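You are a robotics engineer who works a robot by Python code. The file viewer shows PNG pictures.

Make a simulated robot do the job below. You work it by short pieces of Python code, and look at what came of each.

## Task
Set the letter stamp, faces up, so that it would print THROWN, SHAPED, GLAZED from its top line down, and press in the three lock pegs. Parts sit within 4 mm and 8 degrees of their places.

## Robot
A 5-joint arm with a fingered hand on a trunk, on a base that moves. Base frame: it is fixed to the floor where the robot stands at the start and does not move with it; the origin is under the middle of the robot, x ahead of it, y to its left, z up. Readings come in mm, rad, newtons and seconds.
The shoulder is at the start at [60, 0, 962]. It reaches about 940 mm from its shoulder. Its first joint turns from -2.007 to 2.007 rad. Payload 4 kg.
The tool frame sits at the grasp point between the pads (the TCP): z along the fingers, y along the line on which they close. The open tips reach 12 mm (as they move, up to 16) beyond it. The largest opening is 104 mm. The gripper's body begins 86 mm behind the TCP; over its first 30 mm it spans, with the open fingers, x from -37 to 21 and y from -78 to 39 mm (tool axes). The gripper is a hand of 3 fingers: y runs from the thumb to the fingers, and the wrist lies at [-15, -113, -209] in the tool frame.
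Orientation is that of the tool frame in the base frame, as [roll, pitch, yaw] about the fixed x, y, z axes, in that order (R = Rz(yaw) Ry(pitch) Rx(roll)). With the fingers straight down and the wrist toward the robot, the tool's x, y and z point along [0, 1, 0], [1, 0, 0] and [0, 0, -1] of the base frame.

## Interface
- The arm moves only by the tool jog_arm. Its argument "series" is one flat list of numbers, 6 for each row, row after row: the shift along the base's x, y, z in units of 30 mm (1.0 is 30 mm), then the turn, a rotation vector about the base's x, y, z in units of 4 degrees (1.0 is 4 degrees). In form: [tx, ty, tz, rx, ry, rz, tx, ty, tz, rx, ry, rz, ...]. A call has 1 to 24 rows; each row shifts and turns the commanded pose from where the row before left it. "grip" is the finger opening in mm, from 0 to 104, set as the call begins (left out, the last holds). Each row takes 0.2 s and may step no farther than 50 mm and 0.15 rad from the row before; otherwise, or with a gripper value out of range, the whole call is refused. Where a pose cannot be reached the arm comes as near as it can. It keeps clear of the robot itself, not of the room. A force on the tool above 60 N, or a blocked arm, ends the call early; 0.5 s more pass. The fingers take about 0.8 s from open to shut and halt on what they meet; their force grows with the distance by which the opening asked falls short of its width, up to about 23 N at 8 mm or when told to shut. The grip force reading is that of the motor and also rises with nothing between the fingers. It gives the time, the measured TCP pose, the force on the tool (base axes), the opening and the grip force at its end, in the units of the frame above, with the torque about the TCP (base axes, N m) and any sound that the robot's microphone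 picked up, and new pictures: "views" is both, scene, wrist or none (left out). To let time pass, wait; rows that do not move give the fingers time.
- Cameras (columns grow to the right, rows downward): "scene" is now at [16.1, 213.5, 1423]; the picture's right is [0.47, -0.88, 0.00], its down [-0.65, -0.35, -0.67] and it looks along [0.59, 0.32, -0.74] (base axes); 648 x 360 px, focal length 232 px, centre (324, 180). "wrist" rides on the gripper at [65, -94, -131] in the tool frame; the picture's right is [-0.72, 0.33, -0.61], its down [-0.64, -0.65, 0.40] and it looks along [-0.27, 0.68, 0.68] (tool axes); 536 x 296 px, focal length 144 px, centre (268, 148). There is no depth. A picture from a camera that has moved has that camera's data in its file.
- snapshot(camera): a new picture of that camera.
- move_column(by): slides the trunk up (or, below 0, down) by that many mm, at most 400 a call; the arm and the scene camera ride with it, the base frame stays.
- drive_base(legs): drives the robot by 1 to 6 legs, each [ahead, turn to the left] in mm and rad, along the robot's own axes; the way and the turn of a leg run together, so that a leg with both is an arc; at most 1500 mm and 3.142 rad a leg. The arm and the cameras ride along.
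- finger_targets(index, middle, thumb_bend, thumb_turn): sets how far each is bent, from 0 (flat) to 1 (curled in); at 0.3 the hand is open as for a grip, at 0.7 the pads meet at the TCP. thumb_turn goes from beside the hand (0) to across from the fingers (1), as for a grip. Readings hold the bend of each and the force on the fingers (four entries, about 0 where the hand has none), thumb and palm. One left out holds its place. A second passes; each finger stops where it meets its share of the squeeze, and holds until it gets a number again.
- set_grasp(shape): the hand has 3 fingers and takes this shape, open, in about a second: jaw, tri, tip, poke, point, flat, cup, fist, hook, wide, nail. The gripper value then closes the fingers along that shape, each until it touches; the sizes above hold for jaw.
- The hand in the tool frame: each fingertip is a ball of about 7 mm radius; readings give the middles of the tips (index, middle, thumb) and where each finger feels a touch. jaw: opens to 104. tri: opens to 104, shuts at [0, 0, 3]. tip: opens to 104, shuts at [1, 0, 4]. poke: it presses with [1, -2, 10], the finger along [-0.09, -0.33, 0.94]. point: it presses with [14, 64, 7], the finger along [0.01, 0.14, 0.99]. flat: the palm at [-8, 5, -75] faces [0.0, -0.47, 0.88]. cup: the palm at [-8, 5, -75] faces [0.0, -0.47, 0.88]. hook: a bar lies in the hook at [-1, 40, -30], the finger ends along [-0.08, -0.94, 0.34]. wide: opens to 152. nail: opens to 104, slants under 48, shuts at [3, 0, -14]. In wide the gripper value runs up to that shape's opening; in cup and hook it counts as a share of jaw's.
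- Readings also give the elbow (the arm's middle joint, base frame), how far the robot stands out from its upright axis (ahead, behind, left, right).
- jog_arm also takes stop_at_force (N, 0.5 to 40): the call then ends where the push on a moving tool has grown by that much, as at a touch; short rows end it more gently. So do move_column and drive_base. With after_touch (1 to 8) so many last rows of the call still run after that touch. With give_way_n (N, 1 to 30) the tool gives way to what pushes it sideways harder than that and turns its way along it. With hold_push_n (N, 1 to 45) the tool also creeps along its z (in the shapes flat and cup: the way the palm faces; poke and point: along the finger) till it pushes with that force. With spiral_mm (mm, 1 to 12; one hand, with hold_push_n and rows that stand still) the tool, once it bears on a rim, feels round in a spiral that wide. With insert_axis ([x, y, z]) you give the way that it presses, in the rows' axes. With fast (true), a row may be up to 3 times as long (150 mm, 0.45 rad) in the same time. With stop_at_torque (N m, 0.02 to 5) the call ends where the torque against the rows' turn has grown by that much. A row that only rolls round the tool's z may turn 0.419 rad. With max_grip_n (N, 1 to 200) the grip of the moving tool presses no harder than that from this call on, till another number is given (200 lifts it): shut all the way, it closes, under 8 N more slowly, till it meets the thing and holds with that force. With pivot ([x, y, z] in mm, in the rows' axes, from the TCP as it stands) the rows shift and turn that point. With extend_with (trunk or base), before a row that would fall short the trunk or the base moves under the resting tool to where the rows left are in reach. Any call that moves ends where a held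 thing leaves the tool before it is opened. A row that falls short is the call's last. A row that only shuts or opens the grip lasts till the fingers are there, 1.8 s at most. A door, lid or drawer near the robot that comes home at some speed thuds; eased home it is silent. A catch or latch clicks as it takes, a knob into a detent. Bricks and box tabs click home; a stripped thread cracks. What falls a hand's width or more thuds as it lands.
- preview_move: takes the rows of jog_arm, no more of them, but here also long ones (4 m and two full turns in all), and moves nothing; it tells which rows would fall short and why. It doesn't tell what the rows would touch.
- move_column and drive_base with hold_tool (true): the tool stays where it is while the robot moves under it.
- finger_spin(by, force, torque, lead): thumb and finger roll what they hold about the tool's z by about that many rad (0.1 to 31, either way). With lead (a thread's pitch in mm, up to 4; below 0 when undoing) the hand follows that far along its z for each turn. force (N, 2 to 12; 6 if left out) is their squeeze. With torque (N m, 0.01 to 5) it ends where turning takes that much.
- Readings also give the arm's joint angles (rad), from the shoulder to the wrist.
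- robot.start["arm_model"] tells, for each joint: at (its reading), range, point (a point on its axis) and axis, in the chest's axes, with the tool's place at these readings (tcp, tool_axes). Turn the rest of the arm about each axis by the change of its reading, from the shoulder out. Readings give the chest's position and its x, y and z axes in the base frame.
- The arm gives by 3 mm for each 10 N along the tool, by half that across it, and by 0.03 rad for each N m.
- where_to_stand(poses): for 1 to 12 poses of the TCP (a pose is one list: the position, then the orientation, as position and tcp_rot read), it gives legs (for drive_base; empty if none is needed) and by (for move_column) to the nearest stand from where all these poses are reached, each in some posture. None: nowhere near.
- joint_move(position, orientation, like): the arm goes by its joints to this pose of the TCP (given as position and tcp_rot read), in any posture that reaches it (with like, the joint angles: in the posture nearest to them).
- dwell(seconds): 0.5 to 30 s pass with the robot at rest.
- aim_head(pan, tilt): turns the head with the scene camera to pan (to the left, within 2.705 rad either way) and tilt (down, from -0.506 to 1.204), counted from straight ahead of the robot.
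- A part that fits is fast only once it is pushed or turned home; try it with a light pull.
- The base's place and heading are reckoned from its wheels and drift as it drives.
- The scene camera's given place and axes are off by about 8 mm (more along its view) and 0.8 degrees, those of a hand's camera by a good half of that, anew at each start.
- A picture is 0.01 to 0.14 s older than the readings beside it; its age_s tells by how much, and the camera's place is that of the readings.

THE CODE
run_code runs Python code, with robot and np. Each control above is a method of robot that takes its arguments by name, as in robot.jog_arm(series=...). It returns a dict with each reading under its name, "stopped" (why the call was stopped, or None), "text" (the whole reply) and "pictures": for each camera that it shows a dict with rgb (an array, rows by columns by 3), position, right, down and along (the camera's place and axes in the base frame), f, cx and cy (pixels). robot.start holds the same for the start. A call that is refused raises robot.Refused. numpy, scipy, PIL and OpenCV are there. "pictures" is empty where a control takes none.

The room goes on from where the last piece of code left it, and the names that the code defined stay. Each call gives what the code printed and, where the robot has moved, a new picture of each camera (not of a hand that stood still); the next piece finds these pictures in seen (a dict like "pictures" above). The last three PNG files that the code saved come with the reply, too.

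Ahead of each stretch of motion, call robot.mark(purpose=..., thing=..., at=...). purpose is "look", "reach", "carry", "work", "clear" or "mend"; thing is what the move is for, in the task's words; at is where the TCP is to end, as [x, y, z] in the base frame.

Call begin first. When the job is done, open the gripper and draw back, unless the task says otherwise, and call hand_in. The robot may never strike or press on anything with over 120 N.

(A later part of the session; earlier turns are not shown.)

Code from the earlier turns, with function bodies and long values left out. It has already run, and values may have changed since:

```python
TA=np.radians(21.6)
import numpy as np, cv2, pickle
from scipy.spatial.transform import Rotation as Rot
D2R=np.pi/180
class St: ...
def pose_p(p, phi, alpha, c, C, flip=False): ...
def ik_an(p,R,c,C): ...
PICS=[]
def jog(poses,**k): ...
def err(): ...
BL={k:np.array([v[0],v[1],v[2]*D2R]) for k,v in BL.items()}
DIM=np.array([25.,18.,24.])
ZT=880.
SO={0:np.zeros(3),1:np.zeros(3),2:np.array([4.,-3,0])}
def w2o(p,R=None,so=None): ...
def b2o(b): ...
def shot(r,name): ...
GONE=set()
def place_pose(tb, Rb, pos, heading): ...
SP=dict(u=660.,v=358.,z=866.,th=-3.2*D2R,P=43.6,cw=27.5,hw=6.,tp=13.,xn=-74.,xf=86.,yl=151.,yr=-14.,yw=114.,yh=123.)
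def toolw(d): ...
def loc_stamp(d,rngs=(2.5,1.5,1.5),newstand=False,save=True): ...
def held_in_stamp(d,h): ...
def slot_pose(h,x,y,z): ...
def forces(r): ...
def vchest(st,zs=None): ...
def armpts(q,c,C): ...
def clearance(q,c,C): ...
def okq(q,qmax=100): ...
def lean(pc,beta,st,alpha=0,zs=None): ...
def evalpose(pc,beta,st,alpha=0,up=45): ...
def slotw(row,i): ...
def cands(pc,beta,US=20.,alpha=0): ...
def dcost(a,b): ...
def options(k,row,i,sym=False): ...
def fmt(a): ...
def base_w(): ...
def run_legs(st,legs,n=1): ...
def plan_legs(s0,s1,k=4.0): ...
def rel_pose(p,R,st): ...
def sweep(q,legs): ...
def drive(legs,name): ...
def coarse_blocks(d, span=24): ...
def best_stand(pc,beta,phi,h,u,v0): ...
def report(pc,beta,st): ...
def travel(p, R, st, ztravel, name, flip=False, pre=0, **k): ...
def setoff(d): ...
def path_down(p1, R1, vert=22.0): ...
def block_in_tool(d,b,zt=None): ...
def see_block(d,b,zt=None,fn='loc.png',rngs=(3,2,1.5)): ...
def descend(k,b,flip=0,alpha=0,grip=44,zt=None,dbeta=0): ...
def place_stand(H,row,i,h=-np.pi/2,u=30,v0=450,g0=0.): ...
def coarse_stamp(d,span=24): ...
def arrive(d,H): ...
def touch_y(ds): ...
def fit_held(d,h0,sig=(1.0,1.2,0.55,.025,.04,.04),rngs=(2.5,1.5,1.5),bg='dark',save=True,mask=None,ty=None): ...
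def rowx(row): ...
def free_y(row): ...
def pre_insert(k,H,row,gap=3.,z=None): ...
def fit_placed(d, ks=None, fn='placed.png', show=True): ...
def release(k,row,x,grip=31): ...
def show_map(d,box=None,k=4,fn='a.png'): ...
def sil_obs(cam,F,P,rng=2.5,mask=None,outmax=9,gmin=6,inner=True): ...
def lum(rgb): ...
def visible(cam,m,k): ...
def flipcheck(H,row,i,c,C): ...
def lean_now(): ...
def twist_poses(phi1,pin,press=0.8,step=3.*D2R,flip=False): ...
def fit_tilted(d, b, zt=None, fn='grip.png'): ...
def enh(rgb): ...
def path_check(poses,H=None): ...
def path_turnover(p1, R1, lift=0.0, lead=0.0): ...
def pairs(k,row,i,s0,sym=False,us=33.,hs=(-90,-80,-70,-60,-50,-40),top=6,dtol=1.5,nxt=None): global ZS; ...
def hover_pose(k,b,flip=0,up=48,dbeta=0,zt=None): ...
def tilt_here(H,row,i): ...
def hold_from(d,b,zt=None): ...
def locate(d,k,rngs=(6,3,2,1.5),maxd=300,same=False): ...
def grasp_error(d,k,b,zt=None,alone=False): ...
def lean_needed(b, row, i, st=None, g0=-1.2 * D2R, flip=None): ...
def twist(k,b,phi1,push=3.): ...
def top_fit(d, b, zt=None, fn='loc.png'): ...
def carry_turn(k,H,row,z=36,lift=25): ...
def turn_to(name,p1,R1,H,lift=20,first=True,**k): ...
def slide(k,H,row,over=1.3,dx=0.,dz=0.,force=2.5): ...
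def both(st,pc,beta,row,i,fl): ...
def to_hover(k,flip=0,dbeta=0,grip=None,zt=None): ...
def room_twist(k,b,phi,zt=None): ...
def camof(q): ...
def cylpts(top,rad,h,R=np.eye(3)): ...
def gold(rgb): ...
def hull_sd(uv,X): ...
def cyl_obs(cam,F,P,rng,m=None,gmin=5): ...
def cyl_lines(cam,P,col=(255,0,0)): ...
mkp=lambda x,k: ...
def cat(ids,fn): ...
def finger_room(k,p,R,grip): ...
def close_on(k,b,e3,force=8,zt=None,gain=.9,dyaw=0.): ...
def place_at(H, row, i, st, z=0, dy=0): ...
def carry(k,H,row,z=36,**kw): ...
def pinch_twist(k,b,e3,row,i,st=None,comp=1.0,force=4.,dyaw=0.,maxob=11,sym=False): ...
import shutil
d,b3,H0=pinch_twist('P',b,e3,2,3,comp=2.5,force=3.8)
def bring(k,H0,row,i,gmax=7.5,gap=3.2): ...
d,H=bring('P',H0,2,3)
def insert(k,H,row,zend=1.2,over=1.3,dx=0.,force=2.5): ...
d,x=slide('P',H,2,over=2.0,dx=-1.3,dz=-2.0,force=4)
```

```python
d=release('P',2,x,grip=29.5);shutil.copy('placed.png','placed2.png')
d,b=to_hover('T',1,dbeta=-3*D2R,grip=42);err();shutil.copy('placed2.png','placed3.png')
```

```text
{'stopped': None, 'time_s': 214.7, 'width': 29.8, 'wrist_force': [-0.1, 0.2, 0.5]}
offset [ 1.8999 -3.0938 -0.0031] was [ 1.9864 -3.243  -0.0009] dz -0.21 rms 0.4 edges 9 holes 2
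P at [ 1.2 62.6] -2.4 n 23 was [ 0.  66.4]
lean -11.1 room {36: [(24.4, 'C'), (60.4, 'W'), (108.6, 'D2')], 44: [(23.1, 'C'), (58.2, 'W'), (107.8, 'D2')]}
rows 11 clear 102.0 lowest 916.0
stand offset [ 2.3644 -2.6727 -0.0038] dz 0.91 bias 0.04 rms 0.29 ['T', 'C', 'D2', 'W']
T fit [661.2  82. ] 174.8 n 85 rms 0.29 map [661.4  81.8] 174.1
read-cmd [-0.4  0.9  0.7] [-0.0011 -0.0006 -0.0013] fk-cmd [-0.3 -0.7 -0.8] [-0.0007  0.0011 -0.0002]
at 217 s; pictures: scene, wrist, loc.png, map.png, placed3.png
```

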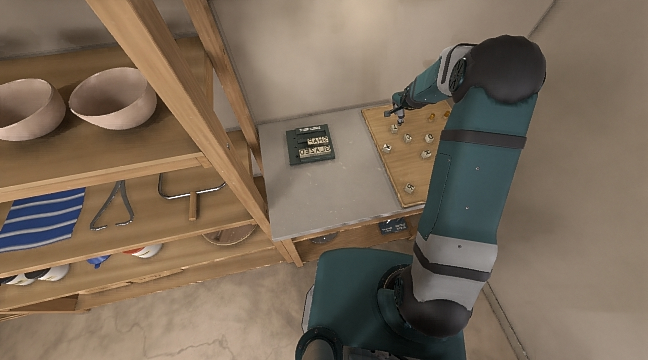

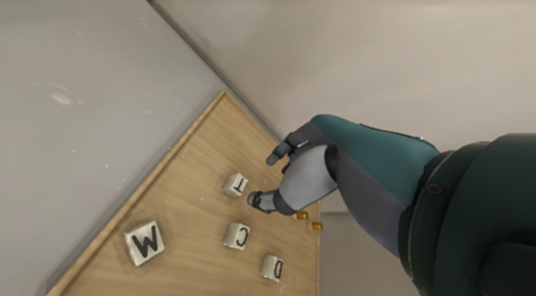

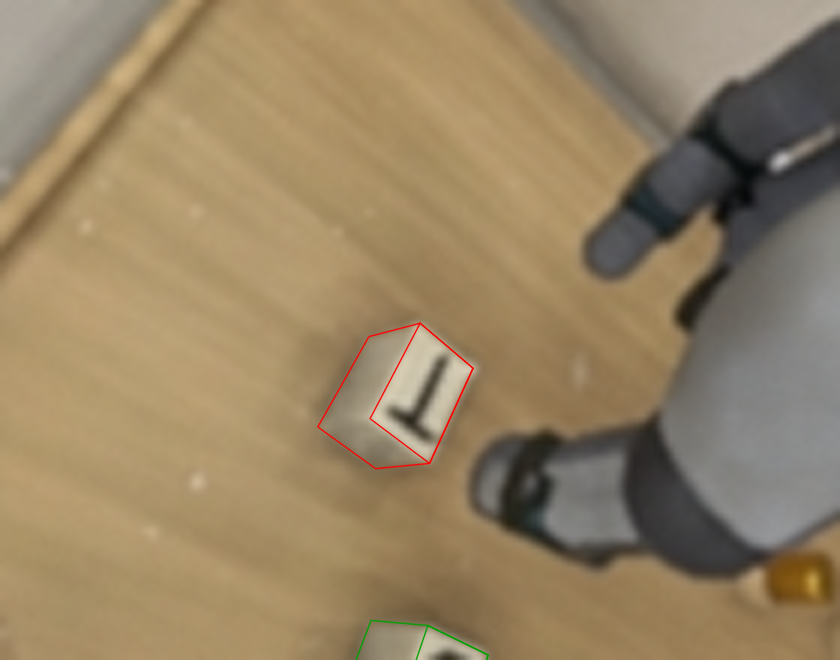

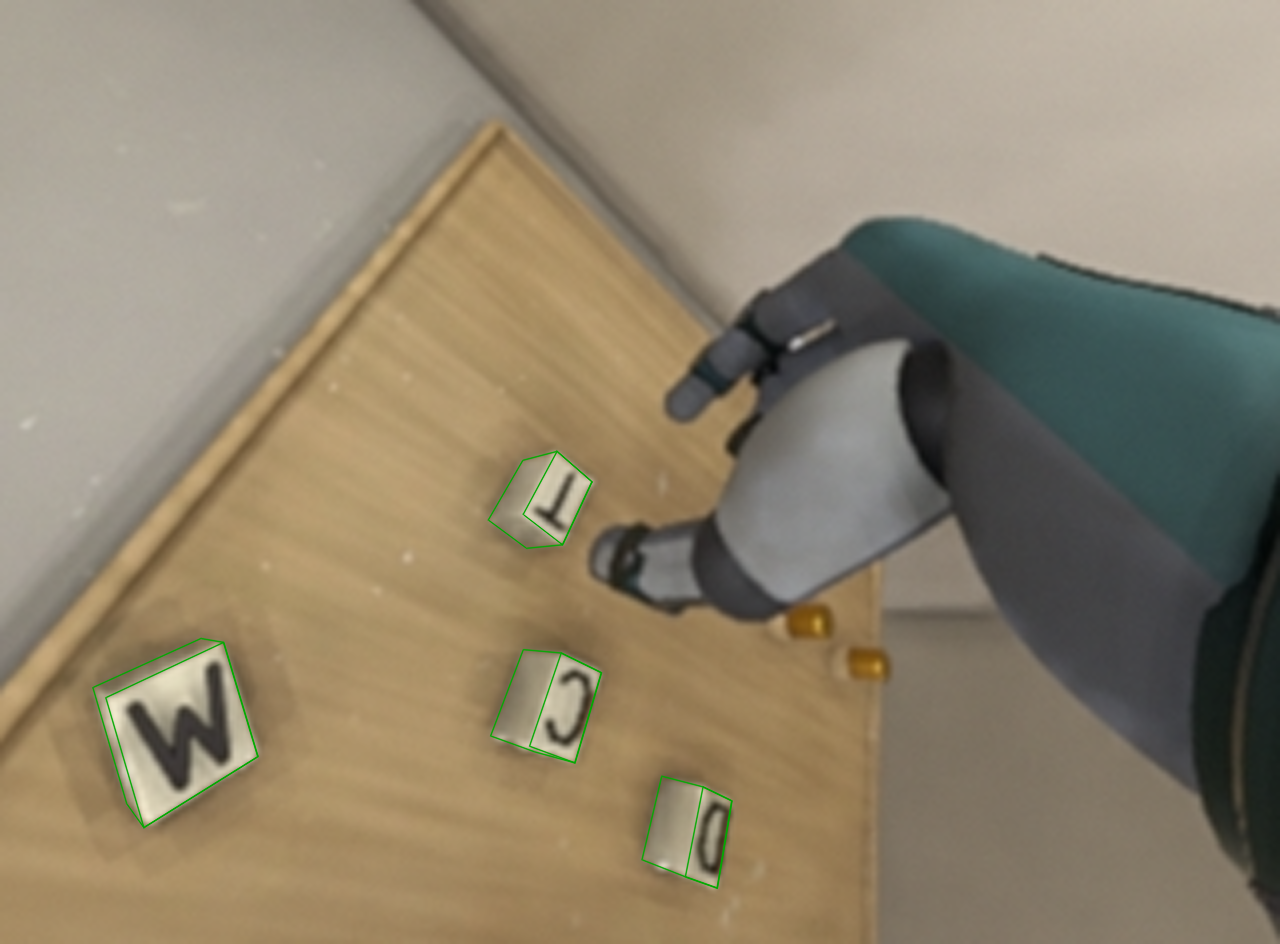

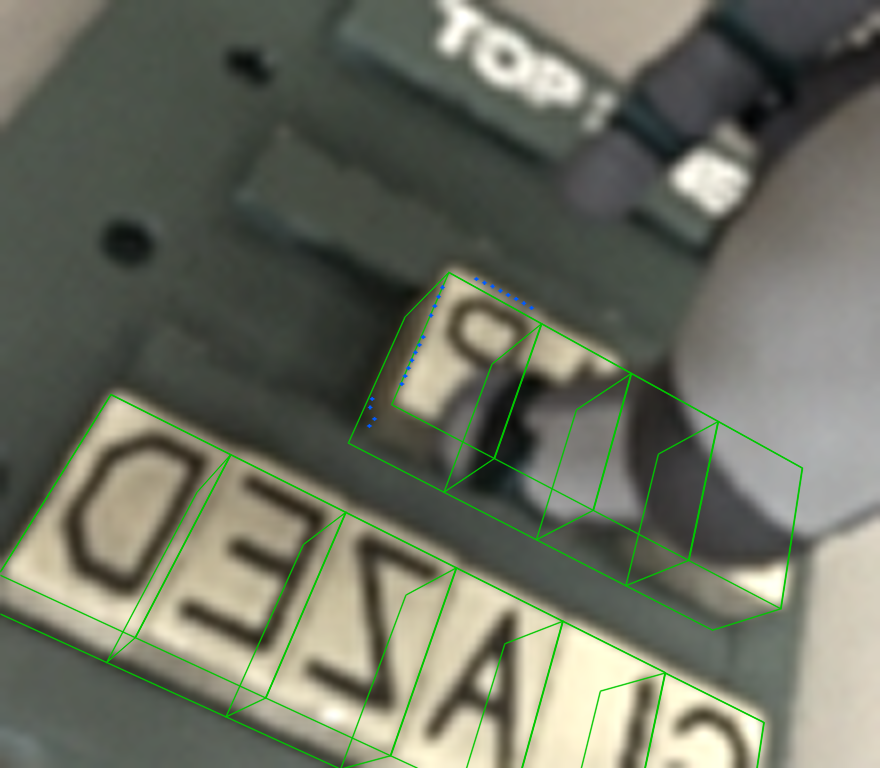

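```python
BL['T']=b.copy()
d=descend('T',b,flip=1,grip=42,dbeta=-3*D2R,zt=ZT+1.2)
b,e3=grasp_error(d,'T',b)
SPOT=np.array([487.,122.])
# lean of a straight pinch at the top row's first slot, and the heading that gives this lean at the spot
phs=lean(slotw(1,0),SP['th'],base_w(),zs=St.c[2])[2];print('place lean',phs/D2R)
Rr,be=pose_p(w2o(np.r_[SPOT,ZT-1.5]),phs+2*D2R,0,St.c,St.C);bspot=be-TA+SO[St.stand][2];print('heading at spot',bspot/D2R)
for db in(0,-3): report(np.r_[SPOT,ZT-5],bspot+np.pi+db*D2R,base_w())
```

```text
read-cmd [-0.8 -0.9 -0.8] [ 0.0011 -0.0033 -0.0044] fk-cmd [-0.3 -1.4 -0.9] [ 0.0014 -0.0032 -0.0044]
stand offset [ 2.7468 -3.095  -0.0038] dz 1.51 bias -0.06 rms 0.31 ['T', 'C', 'D2', 'W']
T fit [661.3  81.9] 176.0 n 60 rms 0.29 map [661.2  82. ] 174.8
pinch error (along, across, up) [ 0.56  0.82 -1.09] yaw 4.4 n 60 rms 0.29
place lean 3.8385155133368194
heading at spot -37.27230510987514
stand [ 34.5 346.2 -22.2] lean 10.6 q [ 0.02  0.94  1.45  1.42 -2.84] clear 155
stand [ 34.5 346.2 -22.2] lean 13.4 q [ 0.02  0.95  1.43  1.44 -2.77] clear 150
at 219 s; pictures: scene, wrist, loc.png
```

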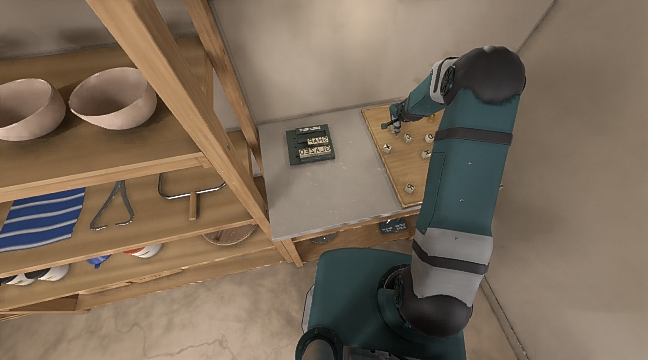

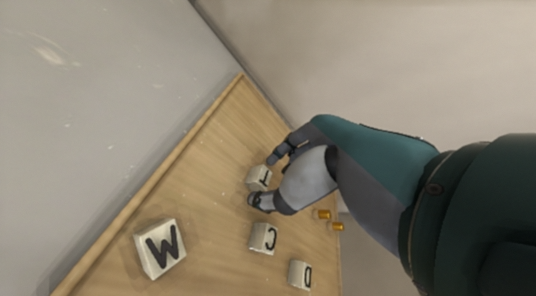

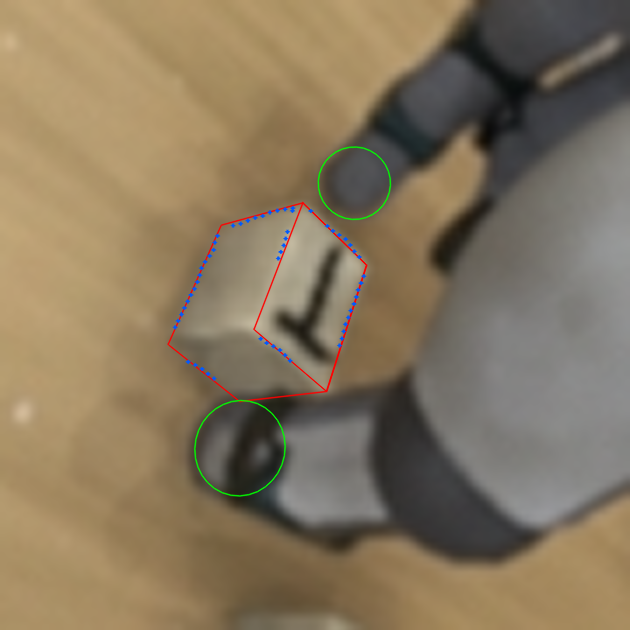

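```python
d=close_on('T',b,e3,force=3.8);b=top_fit(d,b);room_twist('T',b,13*D2R)
t=d['r']['touch'];assert t[0] and t[2]
d,b2=twist('T',b,13.5*D2R)
b3=top_fit(d,b2);H0=hold_from(d,b3)
St.off=np.zeros(3)
p1,R1,g=place_pose(H0[0],H0[1],w2o(np.r_[SPOT,ZT-DIM[2]+34]),b2o(bspot));print('tilt',g/D2R,ik_an(p1,R1,St.c,St.C).round(2))
```

```text
t 220.3 width 20.5 forces [4.2, 0.0, 0.0, 0.0, 4.0, 0.0] touch [[0.0, 14.1, 4.8], None, [-0.3, -10.4, 3.1]] F [0.2, 0.9, 0.6]
block [665.4  80.8] 175.0 expected [661.3  81.9] 176.0 n 34 rms 0.18
room at lean 13 [(35.4, 'C'), (65.4, 'W'), (100.8, 'D2')]
lean -11.4 -> 13.5 turn -34.1 rows 11
['time_s: 222.7', 'position: [582.5, 322.0, 877.0]', 'wrist_force: [-0.6, 0.0, 2.2]', 'moment: [-0.01, 0.01, 0.04]', 'width: 19.7', 'finger_force: 4.5', 'finger forces: [3.7, 0.2, 0.0, 0.0, 3.8, 0.1]', 'fingertips: [[-0.1, 19.2, 3.4], [-7.1, -2.5, -54.9], [-0.6, -16.0, 3.1]]', 'touch: [[0.4, 14.2, 3.6], -, [0.1, -12.0, 3.3]]'] sank 1.8
block [663.9  81.4] 138.8 expected [665.4  80.8] 140.9 n 30 rms 0.32
top in tool [ 1.79  1.1  -4.03] y before grip 0.55 axis [-0.021 -1.    -0.01 ]
tilt 1.6929547771822726 [ 0.02  0.89  1.43  1.49 -2.81]
at 223 s; pictures: scene, wrist, loc.png, grip.png
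```

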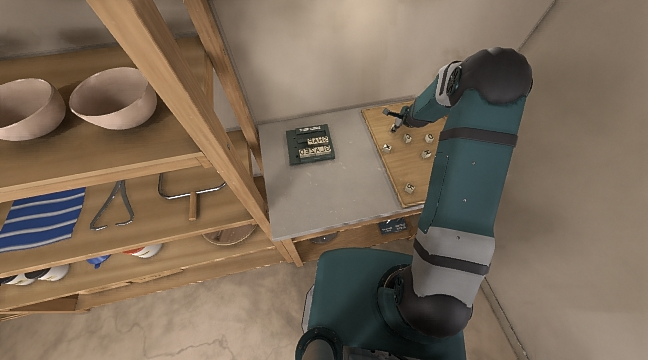

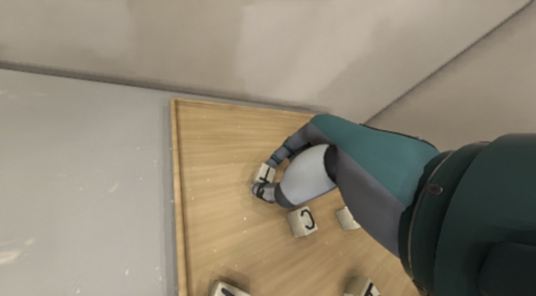

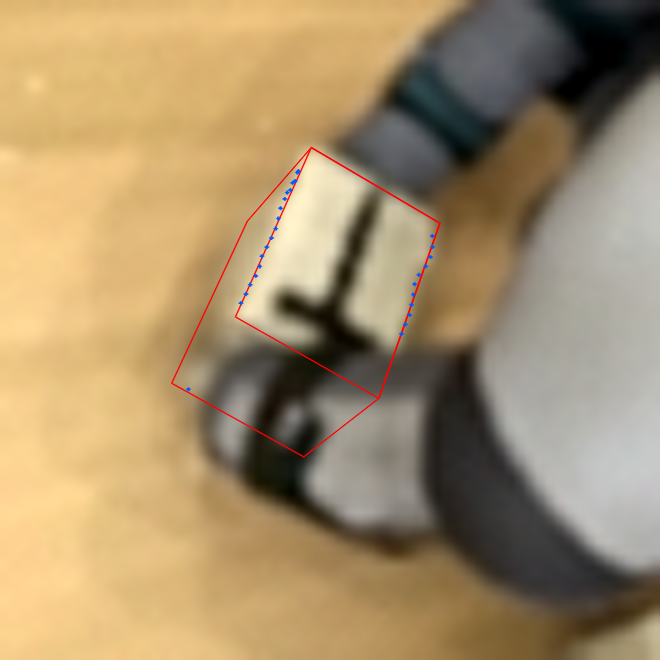

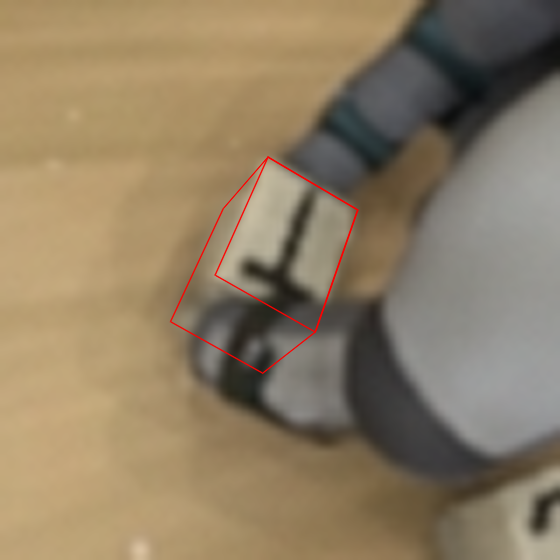

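```python
GONE.add('T')
p1,R1,g=place_pose(H0[0],H0[1],w2o(np.r_[SPOT,ZT-DIM[2]+38]),b2o(bspot))
robot.mark(purpose='carry',thing='letter T',at=(p1-[0,0,38]).round().tolist())
d=turn_to('T_turned',p1,R1,H0,lift=14,grip=0,max_grip_n=8);err()
print(d['r']['touch'],d['r']['finger forces'])
locate(d,'R',same=True);show_map(d,box=(0,0,536,296),k=2,fn='map.png')
```

```text
rows 22 clear 119.0 lowest 899.0
read-cmd [ 0.2  0.8 -0.3] [ 0.0004 -0.0003 -0.0003] fk-cmd [ 0.4 -0.5 -0.8] [ 0.0005 -0.0003 -0.0007]
[[-0.2, 14.9, 3.9], None, [-0.2, -11.8, 2.0]] [7.1, 0.0, 0.0, 0.1, 7.0, 0.0]
stand offset [ 2.1736 -3.0219 -0.0047] dz 0.57 bias 0.04 rms 0.43 ['H1', 'E1', 'R', 'W']
R fit [398.1 130.9] 39.6 n 31 rms 0.41 map [398.1 130.3] 40.7
at 228 s; pictures: scene, wrist, loc.png, map.png
```

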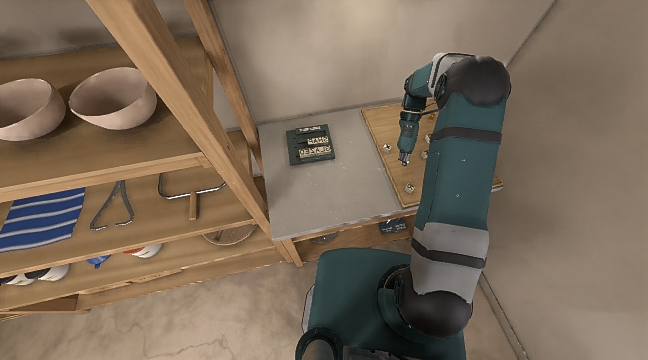

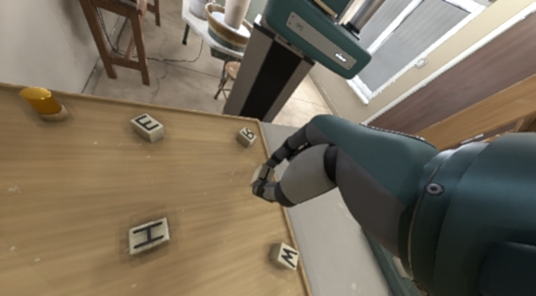

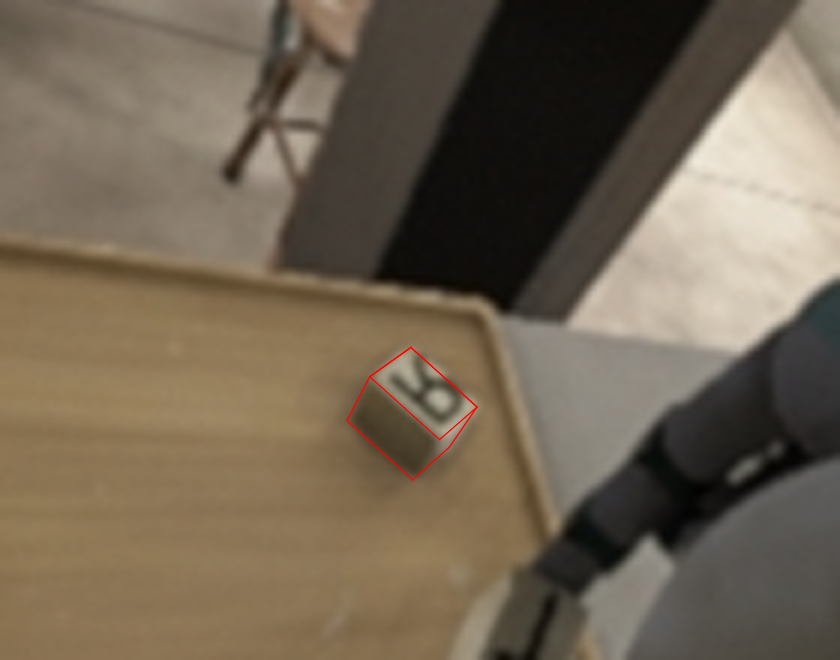

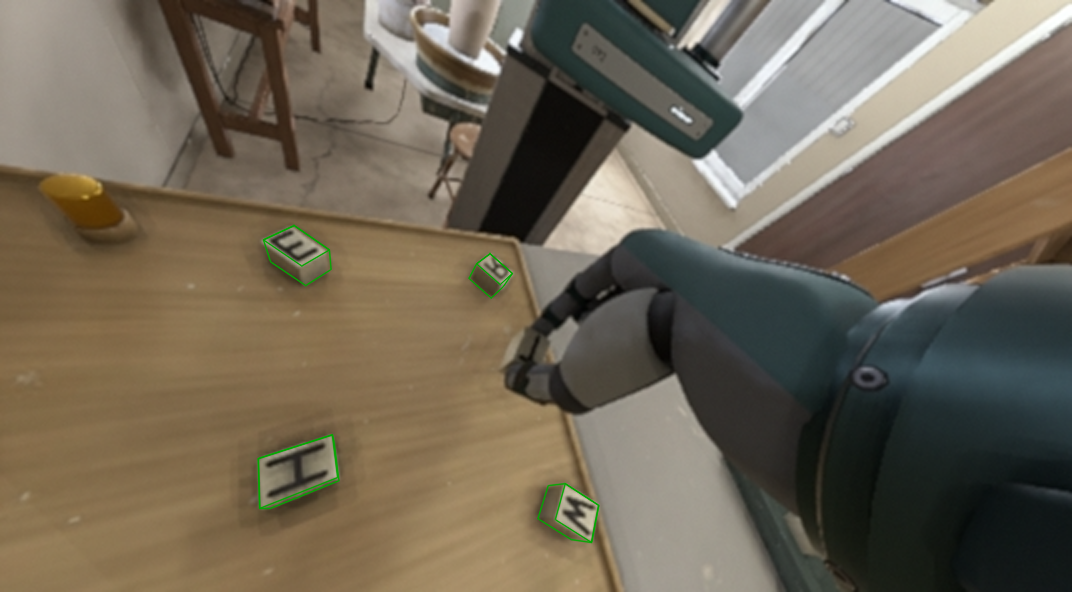

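```python
setoff(d)
pp=lambda z:place_pose(H0[0],H0[1],w2o(np.r_[SPOT,ZT-DIM[2]+z])+St.off,b2o(bspot))[:2]
r=jog([pp(z) for z in(33,22,12,6)])
r=jog([pp(z) for z in(3,0.5,-1.5)],stop_at_force=2.,views='wrist');d=shot(r,'T_set')
p,R=toolw(d);bot=p+R@H0[0];M=R@H0[1];print('bottom',bot.round(1),(Rot.from_matrix(M).as_euler('xyz')/D2R).round(1),r['wrist_force'])
assert bot[2]<ZT-DIM[2]+2.5
BL['T']=np.r_[bot[:2],np.arctan2(M[1,0],M[0,0])];GONE.discard('T')
robot.mark(purpose='reach',thing='letter T',at=w2o(np.r_[BL['T'][:2],ZT-1]).round().tolist())
r=jog([(St.p.copy(),St.R.copy())]*2,grip=42)
p1,R1=hover_pose('T',BL['T'],0)
d=turn_to('T_hover2',p1,R1,None,lift=6);err()
b=locate(d,'T',same=True)
```

```text
!! stopped in row 3: the force on the tool changed by as much as was asked; the commanded pose now lies on the row's line, as far along as the tool got ["stopped in row 3: the force on the tool changed by as much as was asked; the commanded pose now lies on the row's line, as far along as the tool got"]
bottom [488.1 122.4 860.4] [  1.9  -0.3 -37.2] [-0.1, -1.2, 1.4]
lean 5.8 room {36: [(40.4, 'R'), (54.4, 'W'), (62.4, 'H1')], 44: [(38.7, 'R'), (53.6, 'W'), (62.4, 'H1')]}
rows 22 clear 161.0 lowest 900.0
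read-cmd [-0.5  0.5 -0.7] [-0.0012 -0.0008 -0.0023] fk-cmd [ 0.8 -0.9 -0.1] [-0.0006 -0.0003 -0.0008]
stand offset [ 2.1259 -3.5189  0.0011] dz 0.62 bias -0.04 rms 0.52 ['T', 'C', 'E1', 'R', 'W']
T fit [487.4 121. ] -37.6 n 63 rms 0.34 map [488.1 122.4] -37.2
at 236 s; pictures: scene, wrist, loc.png
```

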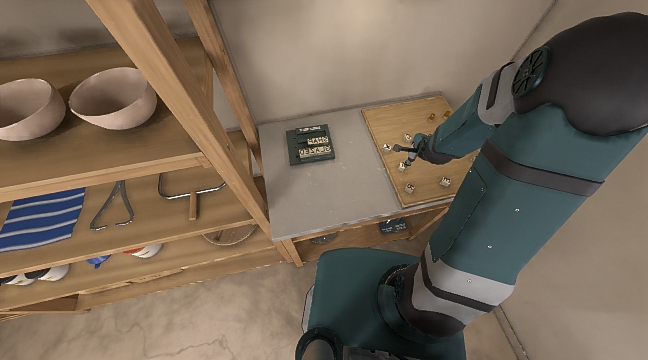

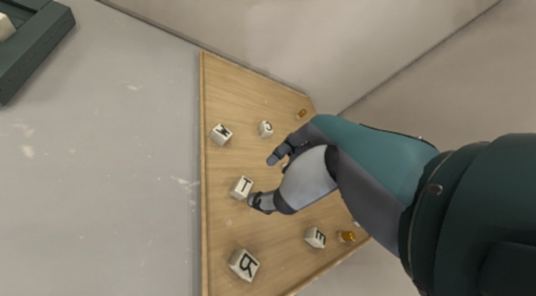

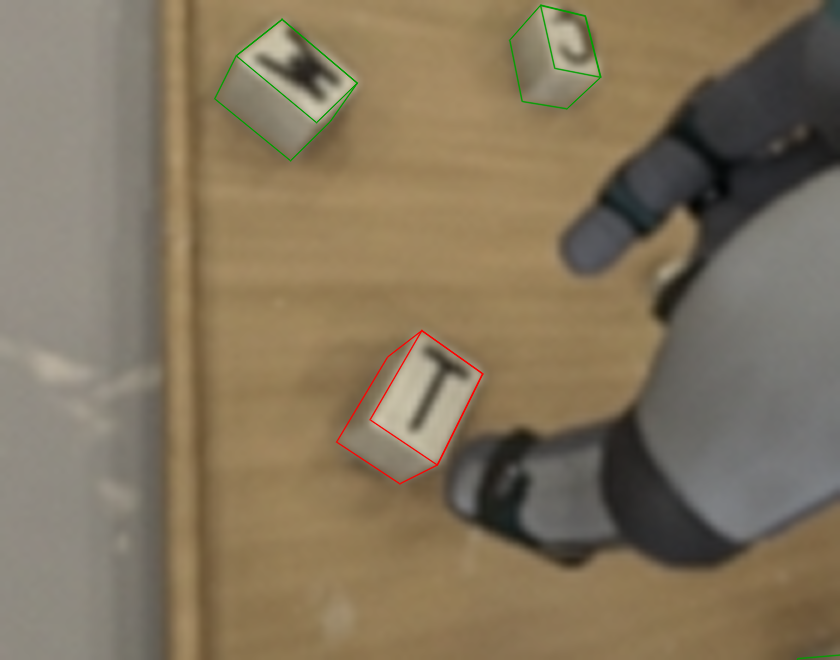

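```python
BL['T']=b.copy()
d=descend('T',b,grip=42,zt=ZT+1.2)
b,e3=grasp_error(d,'T',b)
assert np.linalg.norm(e3)<4
d=close_on('T',b,e3,force=8);b=top_fit(d,b);H0=hold_from(d,b);tilt_here(H0,1,0)
```

```text
read-cmd [ 1.2 -0.1 -0.1] [ 0.0003 -0.0017 -0.0034] fk-cmd [ 0.3 -1.1 -0.4] [ 0.0018 -0.0022 -0.0053]
stand offset [ 1.7783 -3.3556  0.0027] dz 0.6 bias -0.02 rms 0.33 ['T', 'R', 'W']
T fit [487.4 120.8] -35.0 n 70 rms 0.43 map [487.4 121. ] -37.6
pinch error (along, across, up) [-0.5   0.21 -1.47] yaw 2.8 n 70 rms 0.42
t 239.2 width 22.4 forces [7.3, 0.1, 0.0, 0.0, 7.2, 0.1] touch [[-0.2, 12.7, 4.0], None, [-0.6, -13.0, 3.2]] F [0.3, -0.6, -0.2]
block [486.9 120.9] -37.1 expected [487.4 120.8] -35.0 n 42 rms 0.44
top in tool [ 0.77 -0.15 -2.47] y before grip -0.68 axis [0.01  1.    0.002]
tilt at place -1.7 q (array([-0.42,  0.77,  1.75, -0.04,  0.13]), 64)
at 239 s; pictures: scene, wrist, loc.png, grip.png
```

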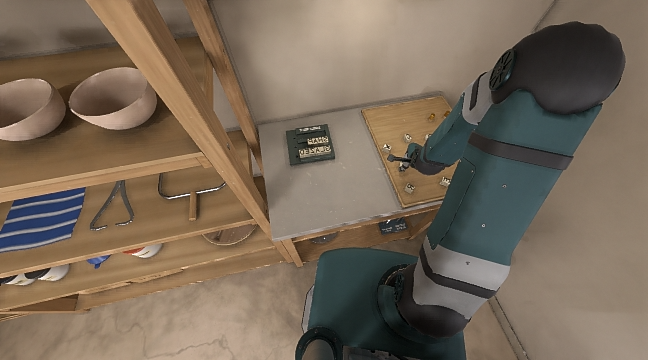

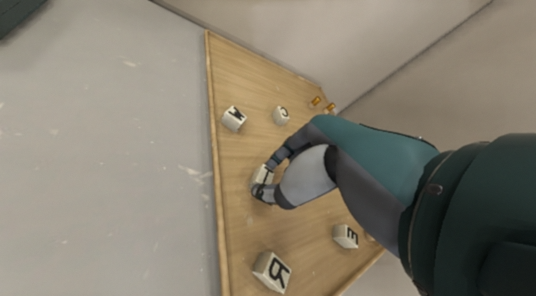

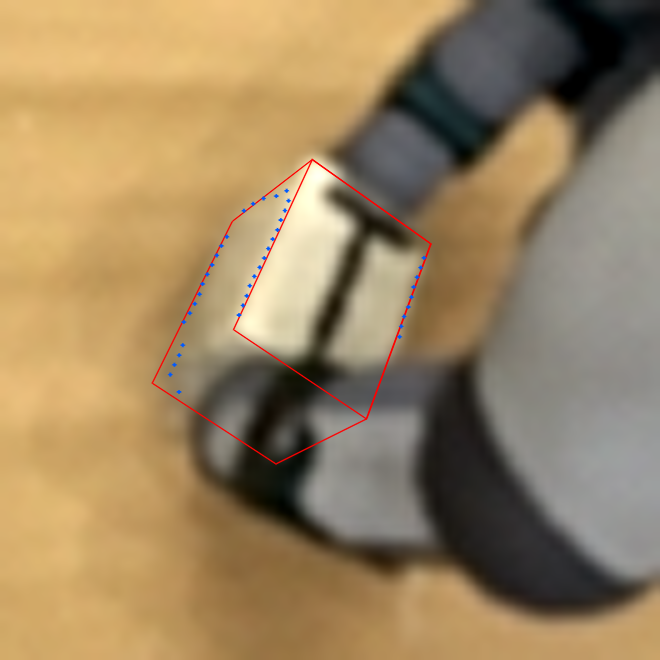

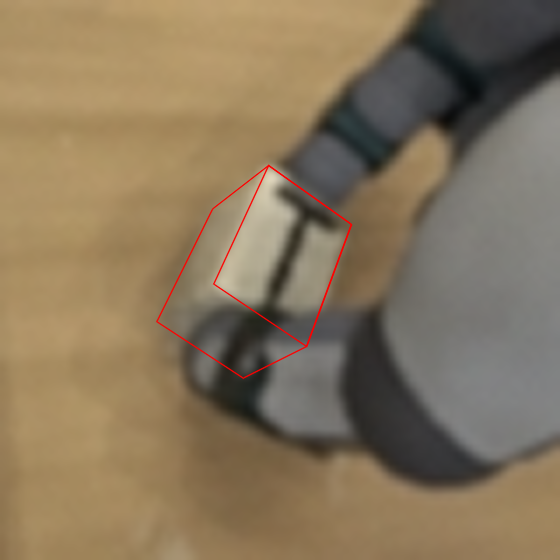

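```python
def bring(k,H0,row,i,gmax=7.5,gap=3.2,firm=True,sy=.07):
    d=carry(k,H0,row,**(dict(grip=0,max_grip_n=8) if firm else {}))
    H=fit_held(d,H0,ty=touch_y(PICS[-2:]),sig=(1.0,1.2,.55,.025,sy,.04));g=tilt_here(H,row,i)
    t=d['r']['touch'];assert t[0] and t[2] and abs(g)<gmax*D2R
    d=pre_insert(k,H,row,gap=gap,z=SP['hw']+4.2)
    H=fit_held(d,H,ty=touch_y(PICS[-2:]));d['held']=H;print('held at',*[x.round(1) for x in held_in_stamp(d,H)]);return d,H
d,H=bring('T',H0,1,0,firm=False,sy=.035)
```

```text
coarse [ 9.6 -1.5  0. ]
offset [-0.2796 -2.671  -0.01  ] was [ 3.2783 -3.3556  0.0027] dz 0.54 rms 0.44 edges 10 holes 2
touch [[0.4, 12.7, 4.4], None, [0.1, -13.0, 2.4]] width 22.4
held at [45.7 14.  35.8] [-1.4 -0.  -0.8]
held shift [-0.22  0.02 -0.05] turn deg [-0.2 -0.1  0.8] bias 0.29 n 16 rms 0.1 bottom [-1.81 -0.12 18.57] touch y [-0.15  0.38]
tilt at place -2.9 q (array([-0.42,  0.77,  1.75, -0.03,  0.1 ]), 64)
read-cmd [ 1.5 -0.7  0.1] [-0.0003 -0.0006 -0.0018] fk-cmd [ 1.6 -1.8  0.4] [-0.0009 -0.0024 -0.0014]
offset [-1.1446 -2.3698 -0.013 ] was [-0.2796 -2.671  -0.01  ] dz 0.17 rms 0.39 edges 10 holes 2
held at [44.3 11.1 11.9] [-2.8 -0.1 -0.3] aim 43.8 12.7 F [ 0.03 -0.22 -0.7 ] [[-0.1, 12.5, 3.7], None, [-0.1, -13.2, 4.1]]
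held shift [ 0.29 -0.09  0.12] turn deg [ 0.2 -0.2  0.1] bias 0.19 n 32 rms 0.2 bottom [-1.58 -0.25 18.68] touch y [-0.25  0.38]
held at [44.2 11.4 11.8] [-3.   0.  -0.3]
at 243 s; pictures: scene, wrist, stamp.png, held.png
```

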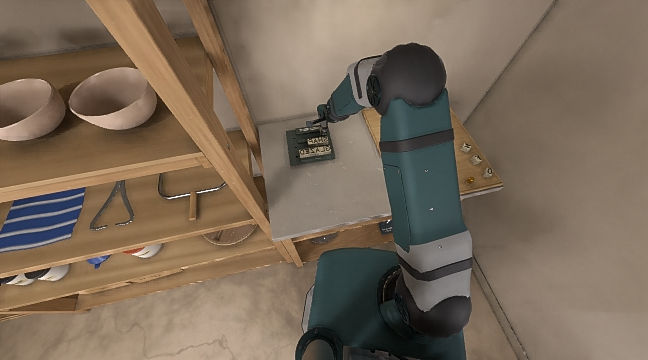

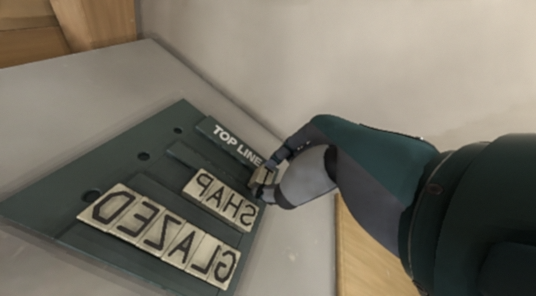

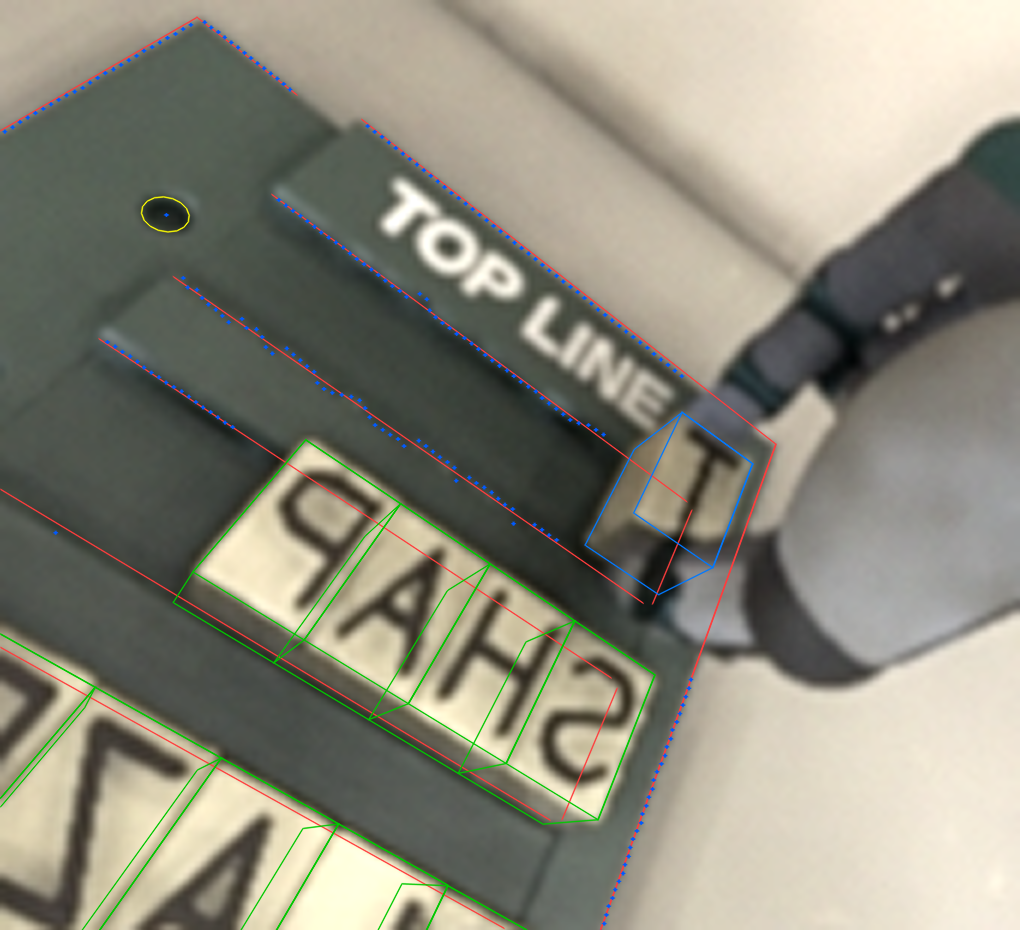

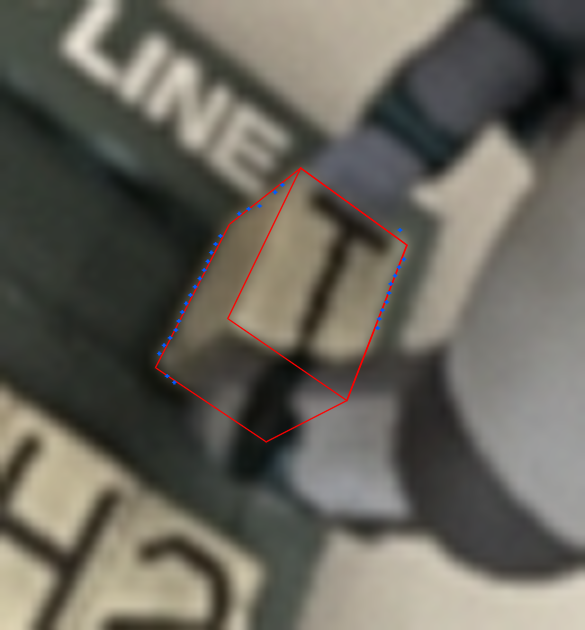

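```python
d,x=insert('T',H,1,zend=1.8,dx=0.9,over=1.5,force=3.)
```

```text
offset [-1.3531 -2.2954 -0.014 ] was [-1.1446 -2.3698 -0.013 ] dz 0.52 rms 0.37 edges 9 holes 2
rows 7 held at [43.5  8.7  2.3] [-3.4 -0.  -0.1] aim 44.7 9.5 F [-0.85  0.3   0.  ] [7.5, 0.1, 0.0, 0.0, 7.3, 0.1] [[0.1, 13.1, 3.9], None, [0.7, -13.2, 3.3]]
at 245 s; pictures: scene, wrist, stamp.png
```

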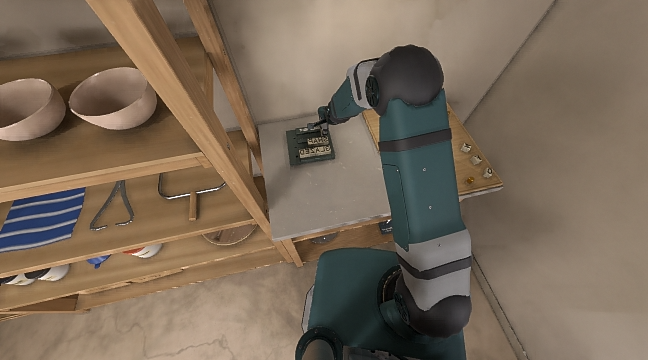

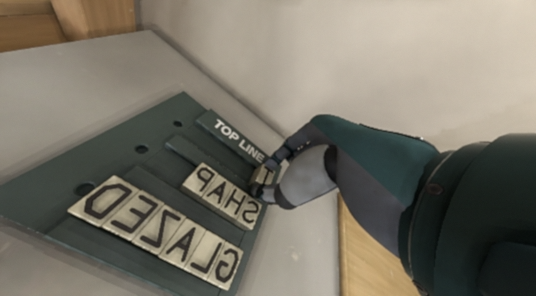

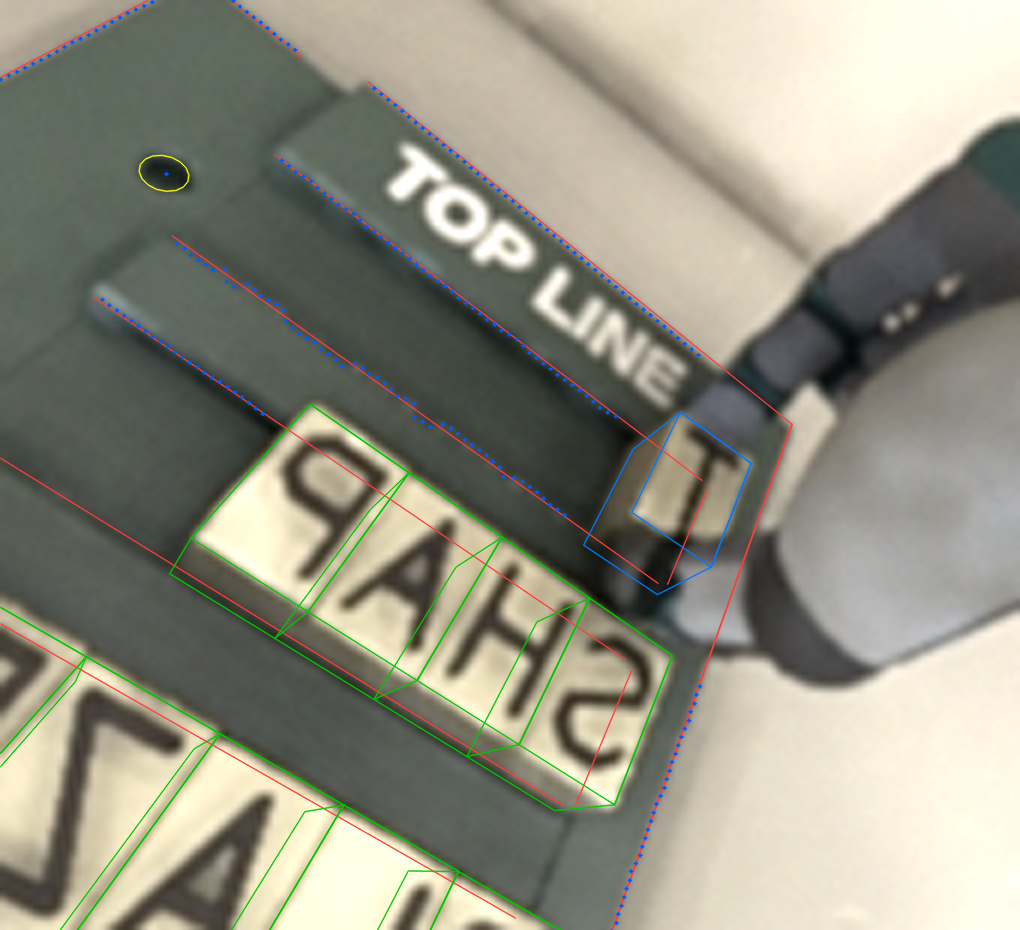

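```python
d=release('T',1,x,grip=29.5);shutil.copy('placed.png','placed2.png')
SOB=np.array([2.7,-3.0,-0.004]);SO[St.stand]=SOB.copy()
d,b=to_hover('H1',0,dbeta=8*D2R,grip=42);err();shutil.copy('placed2.png','placed3.png')
```

```text
{'stopped': None, 'time_s': 246.8, 'width': 29.7, 'wrist_force': [0.2, -0.9, -1.0]}
offset [-0.4139 -2.1362 -0.0105] was [-1.3531 -2.2954 -0.014 ] dz 0.09 rms 0.42 edges 10 holes 2
T at [44.1  8.9] 0.7 n 48 was [43.8  9.5]
lean 29.4 room {36: [(39.5, 'D2'), (74.4, 'C'), (87.5, 'E1')], 44: [(37.9, 'D2'), (75.4, 'C'), (87.8, 'E1')]}
rows 13 clear 66.0 lowest 916.0
stand offset [ 3.3114 -2.5121 -0.0087] dz 1.68 bias 0.08 rms 0.32 ['C', 'D2', 'H1', 'E1', 'W']
H1 fit [517.3  12. ] -80.4 n 52 rms 0.22 map [517.4  11.8] -81.3
read-cmd [ 0.2  0.6 -0. ] [-0.0019  0.0012 -0.001 ] fk-cmd [ 0.4 -0.2 -0.2] [-0.0001  0.0003 -0.0001]
at 250 s; pictures: scene, wrist, loc.png, map.png, placed3.png
```

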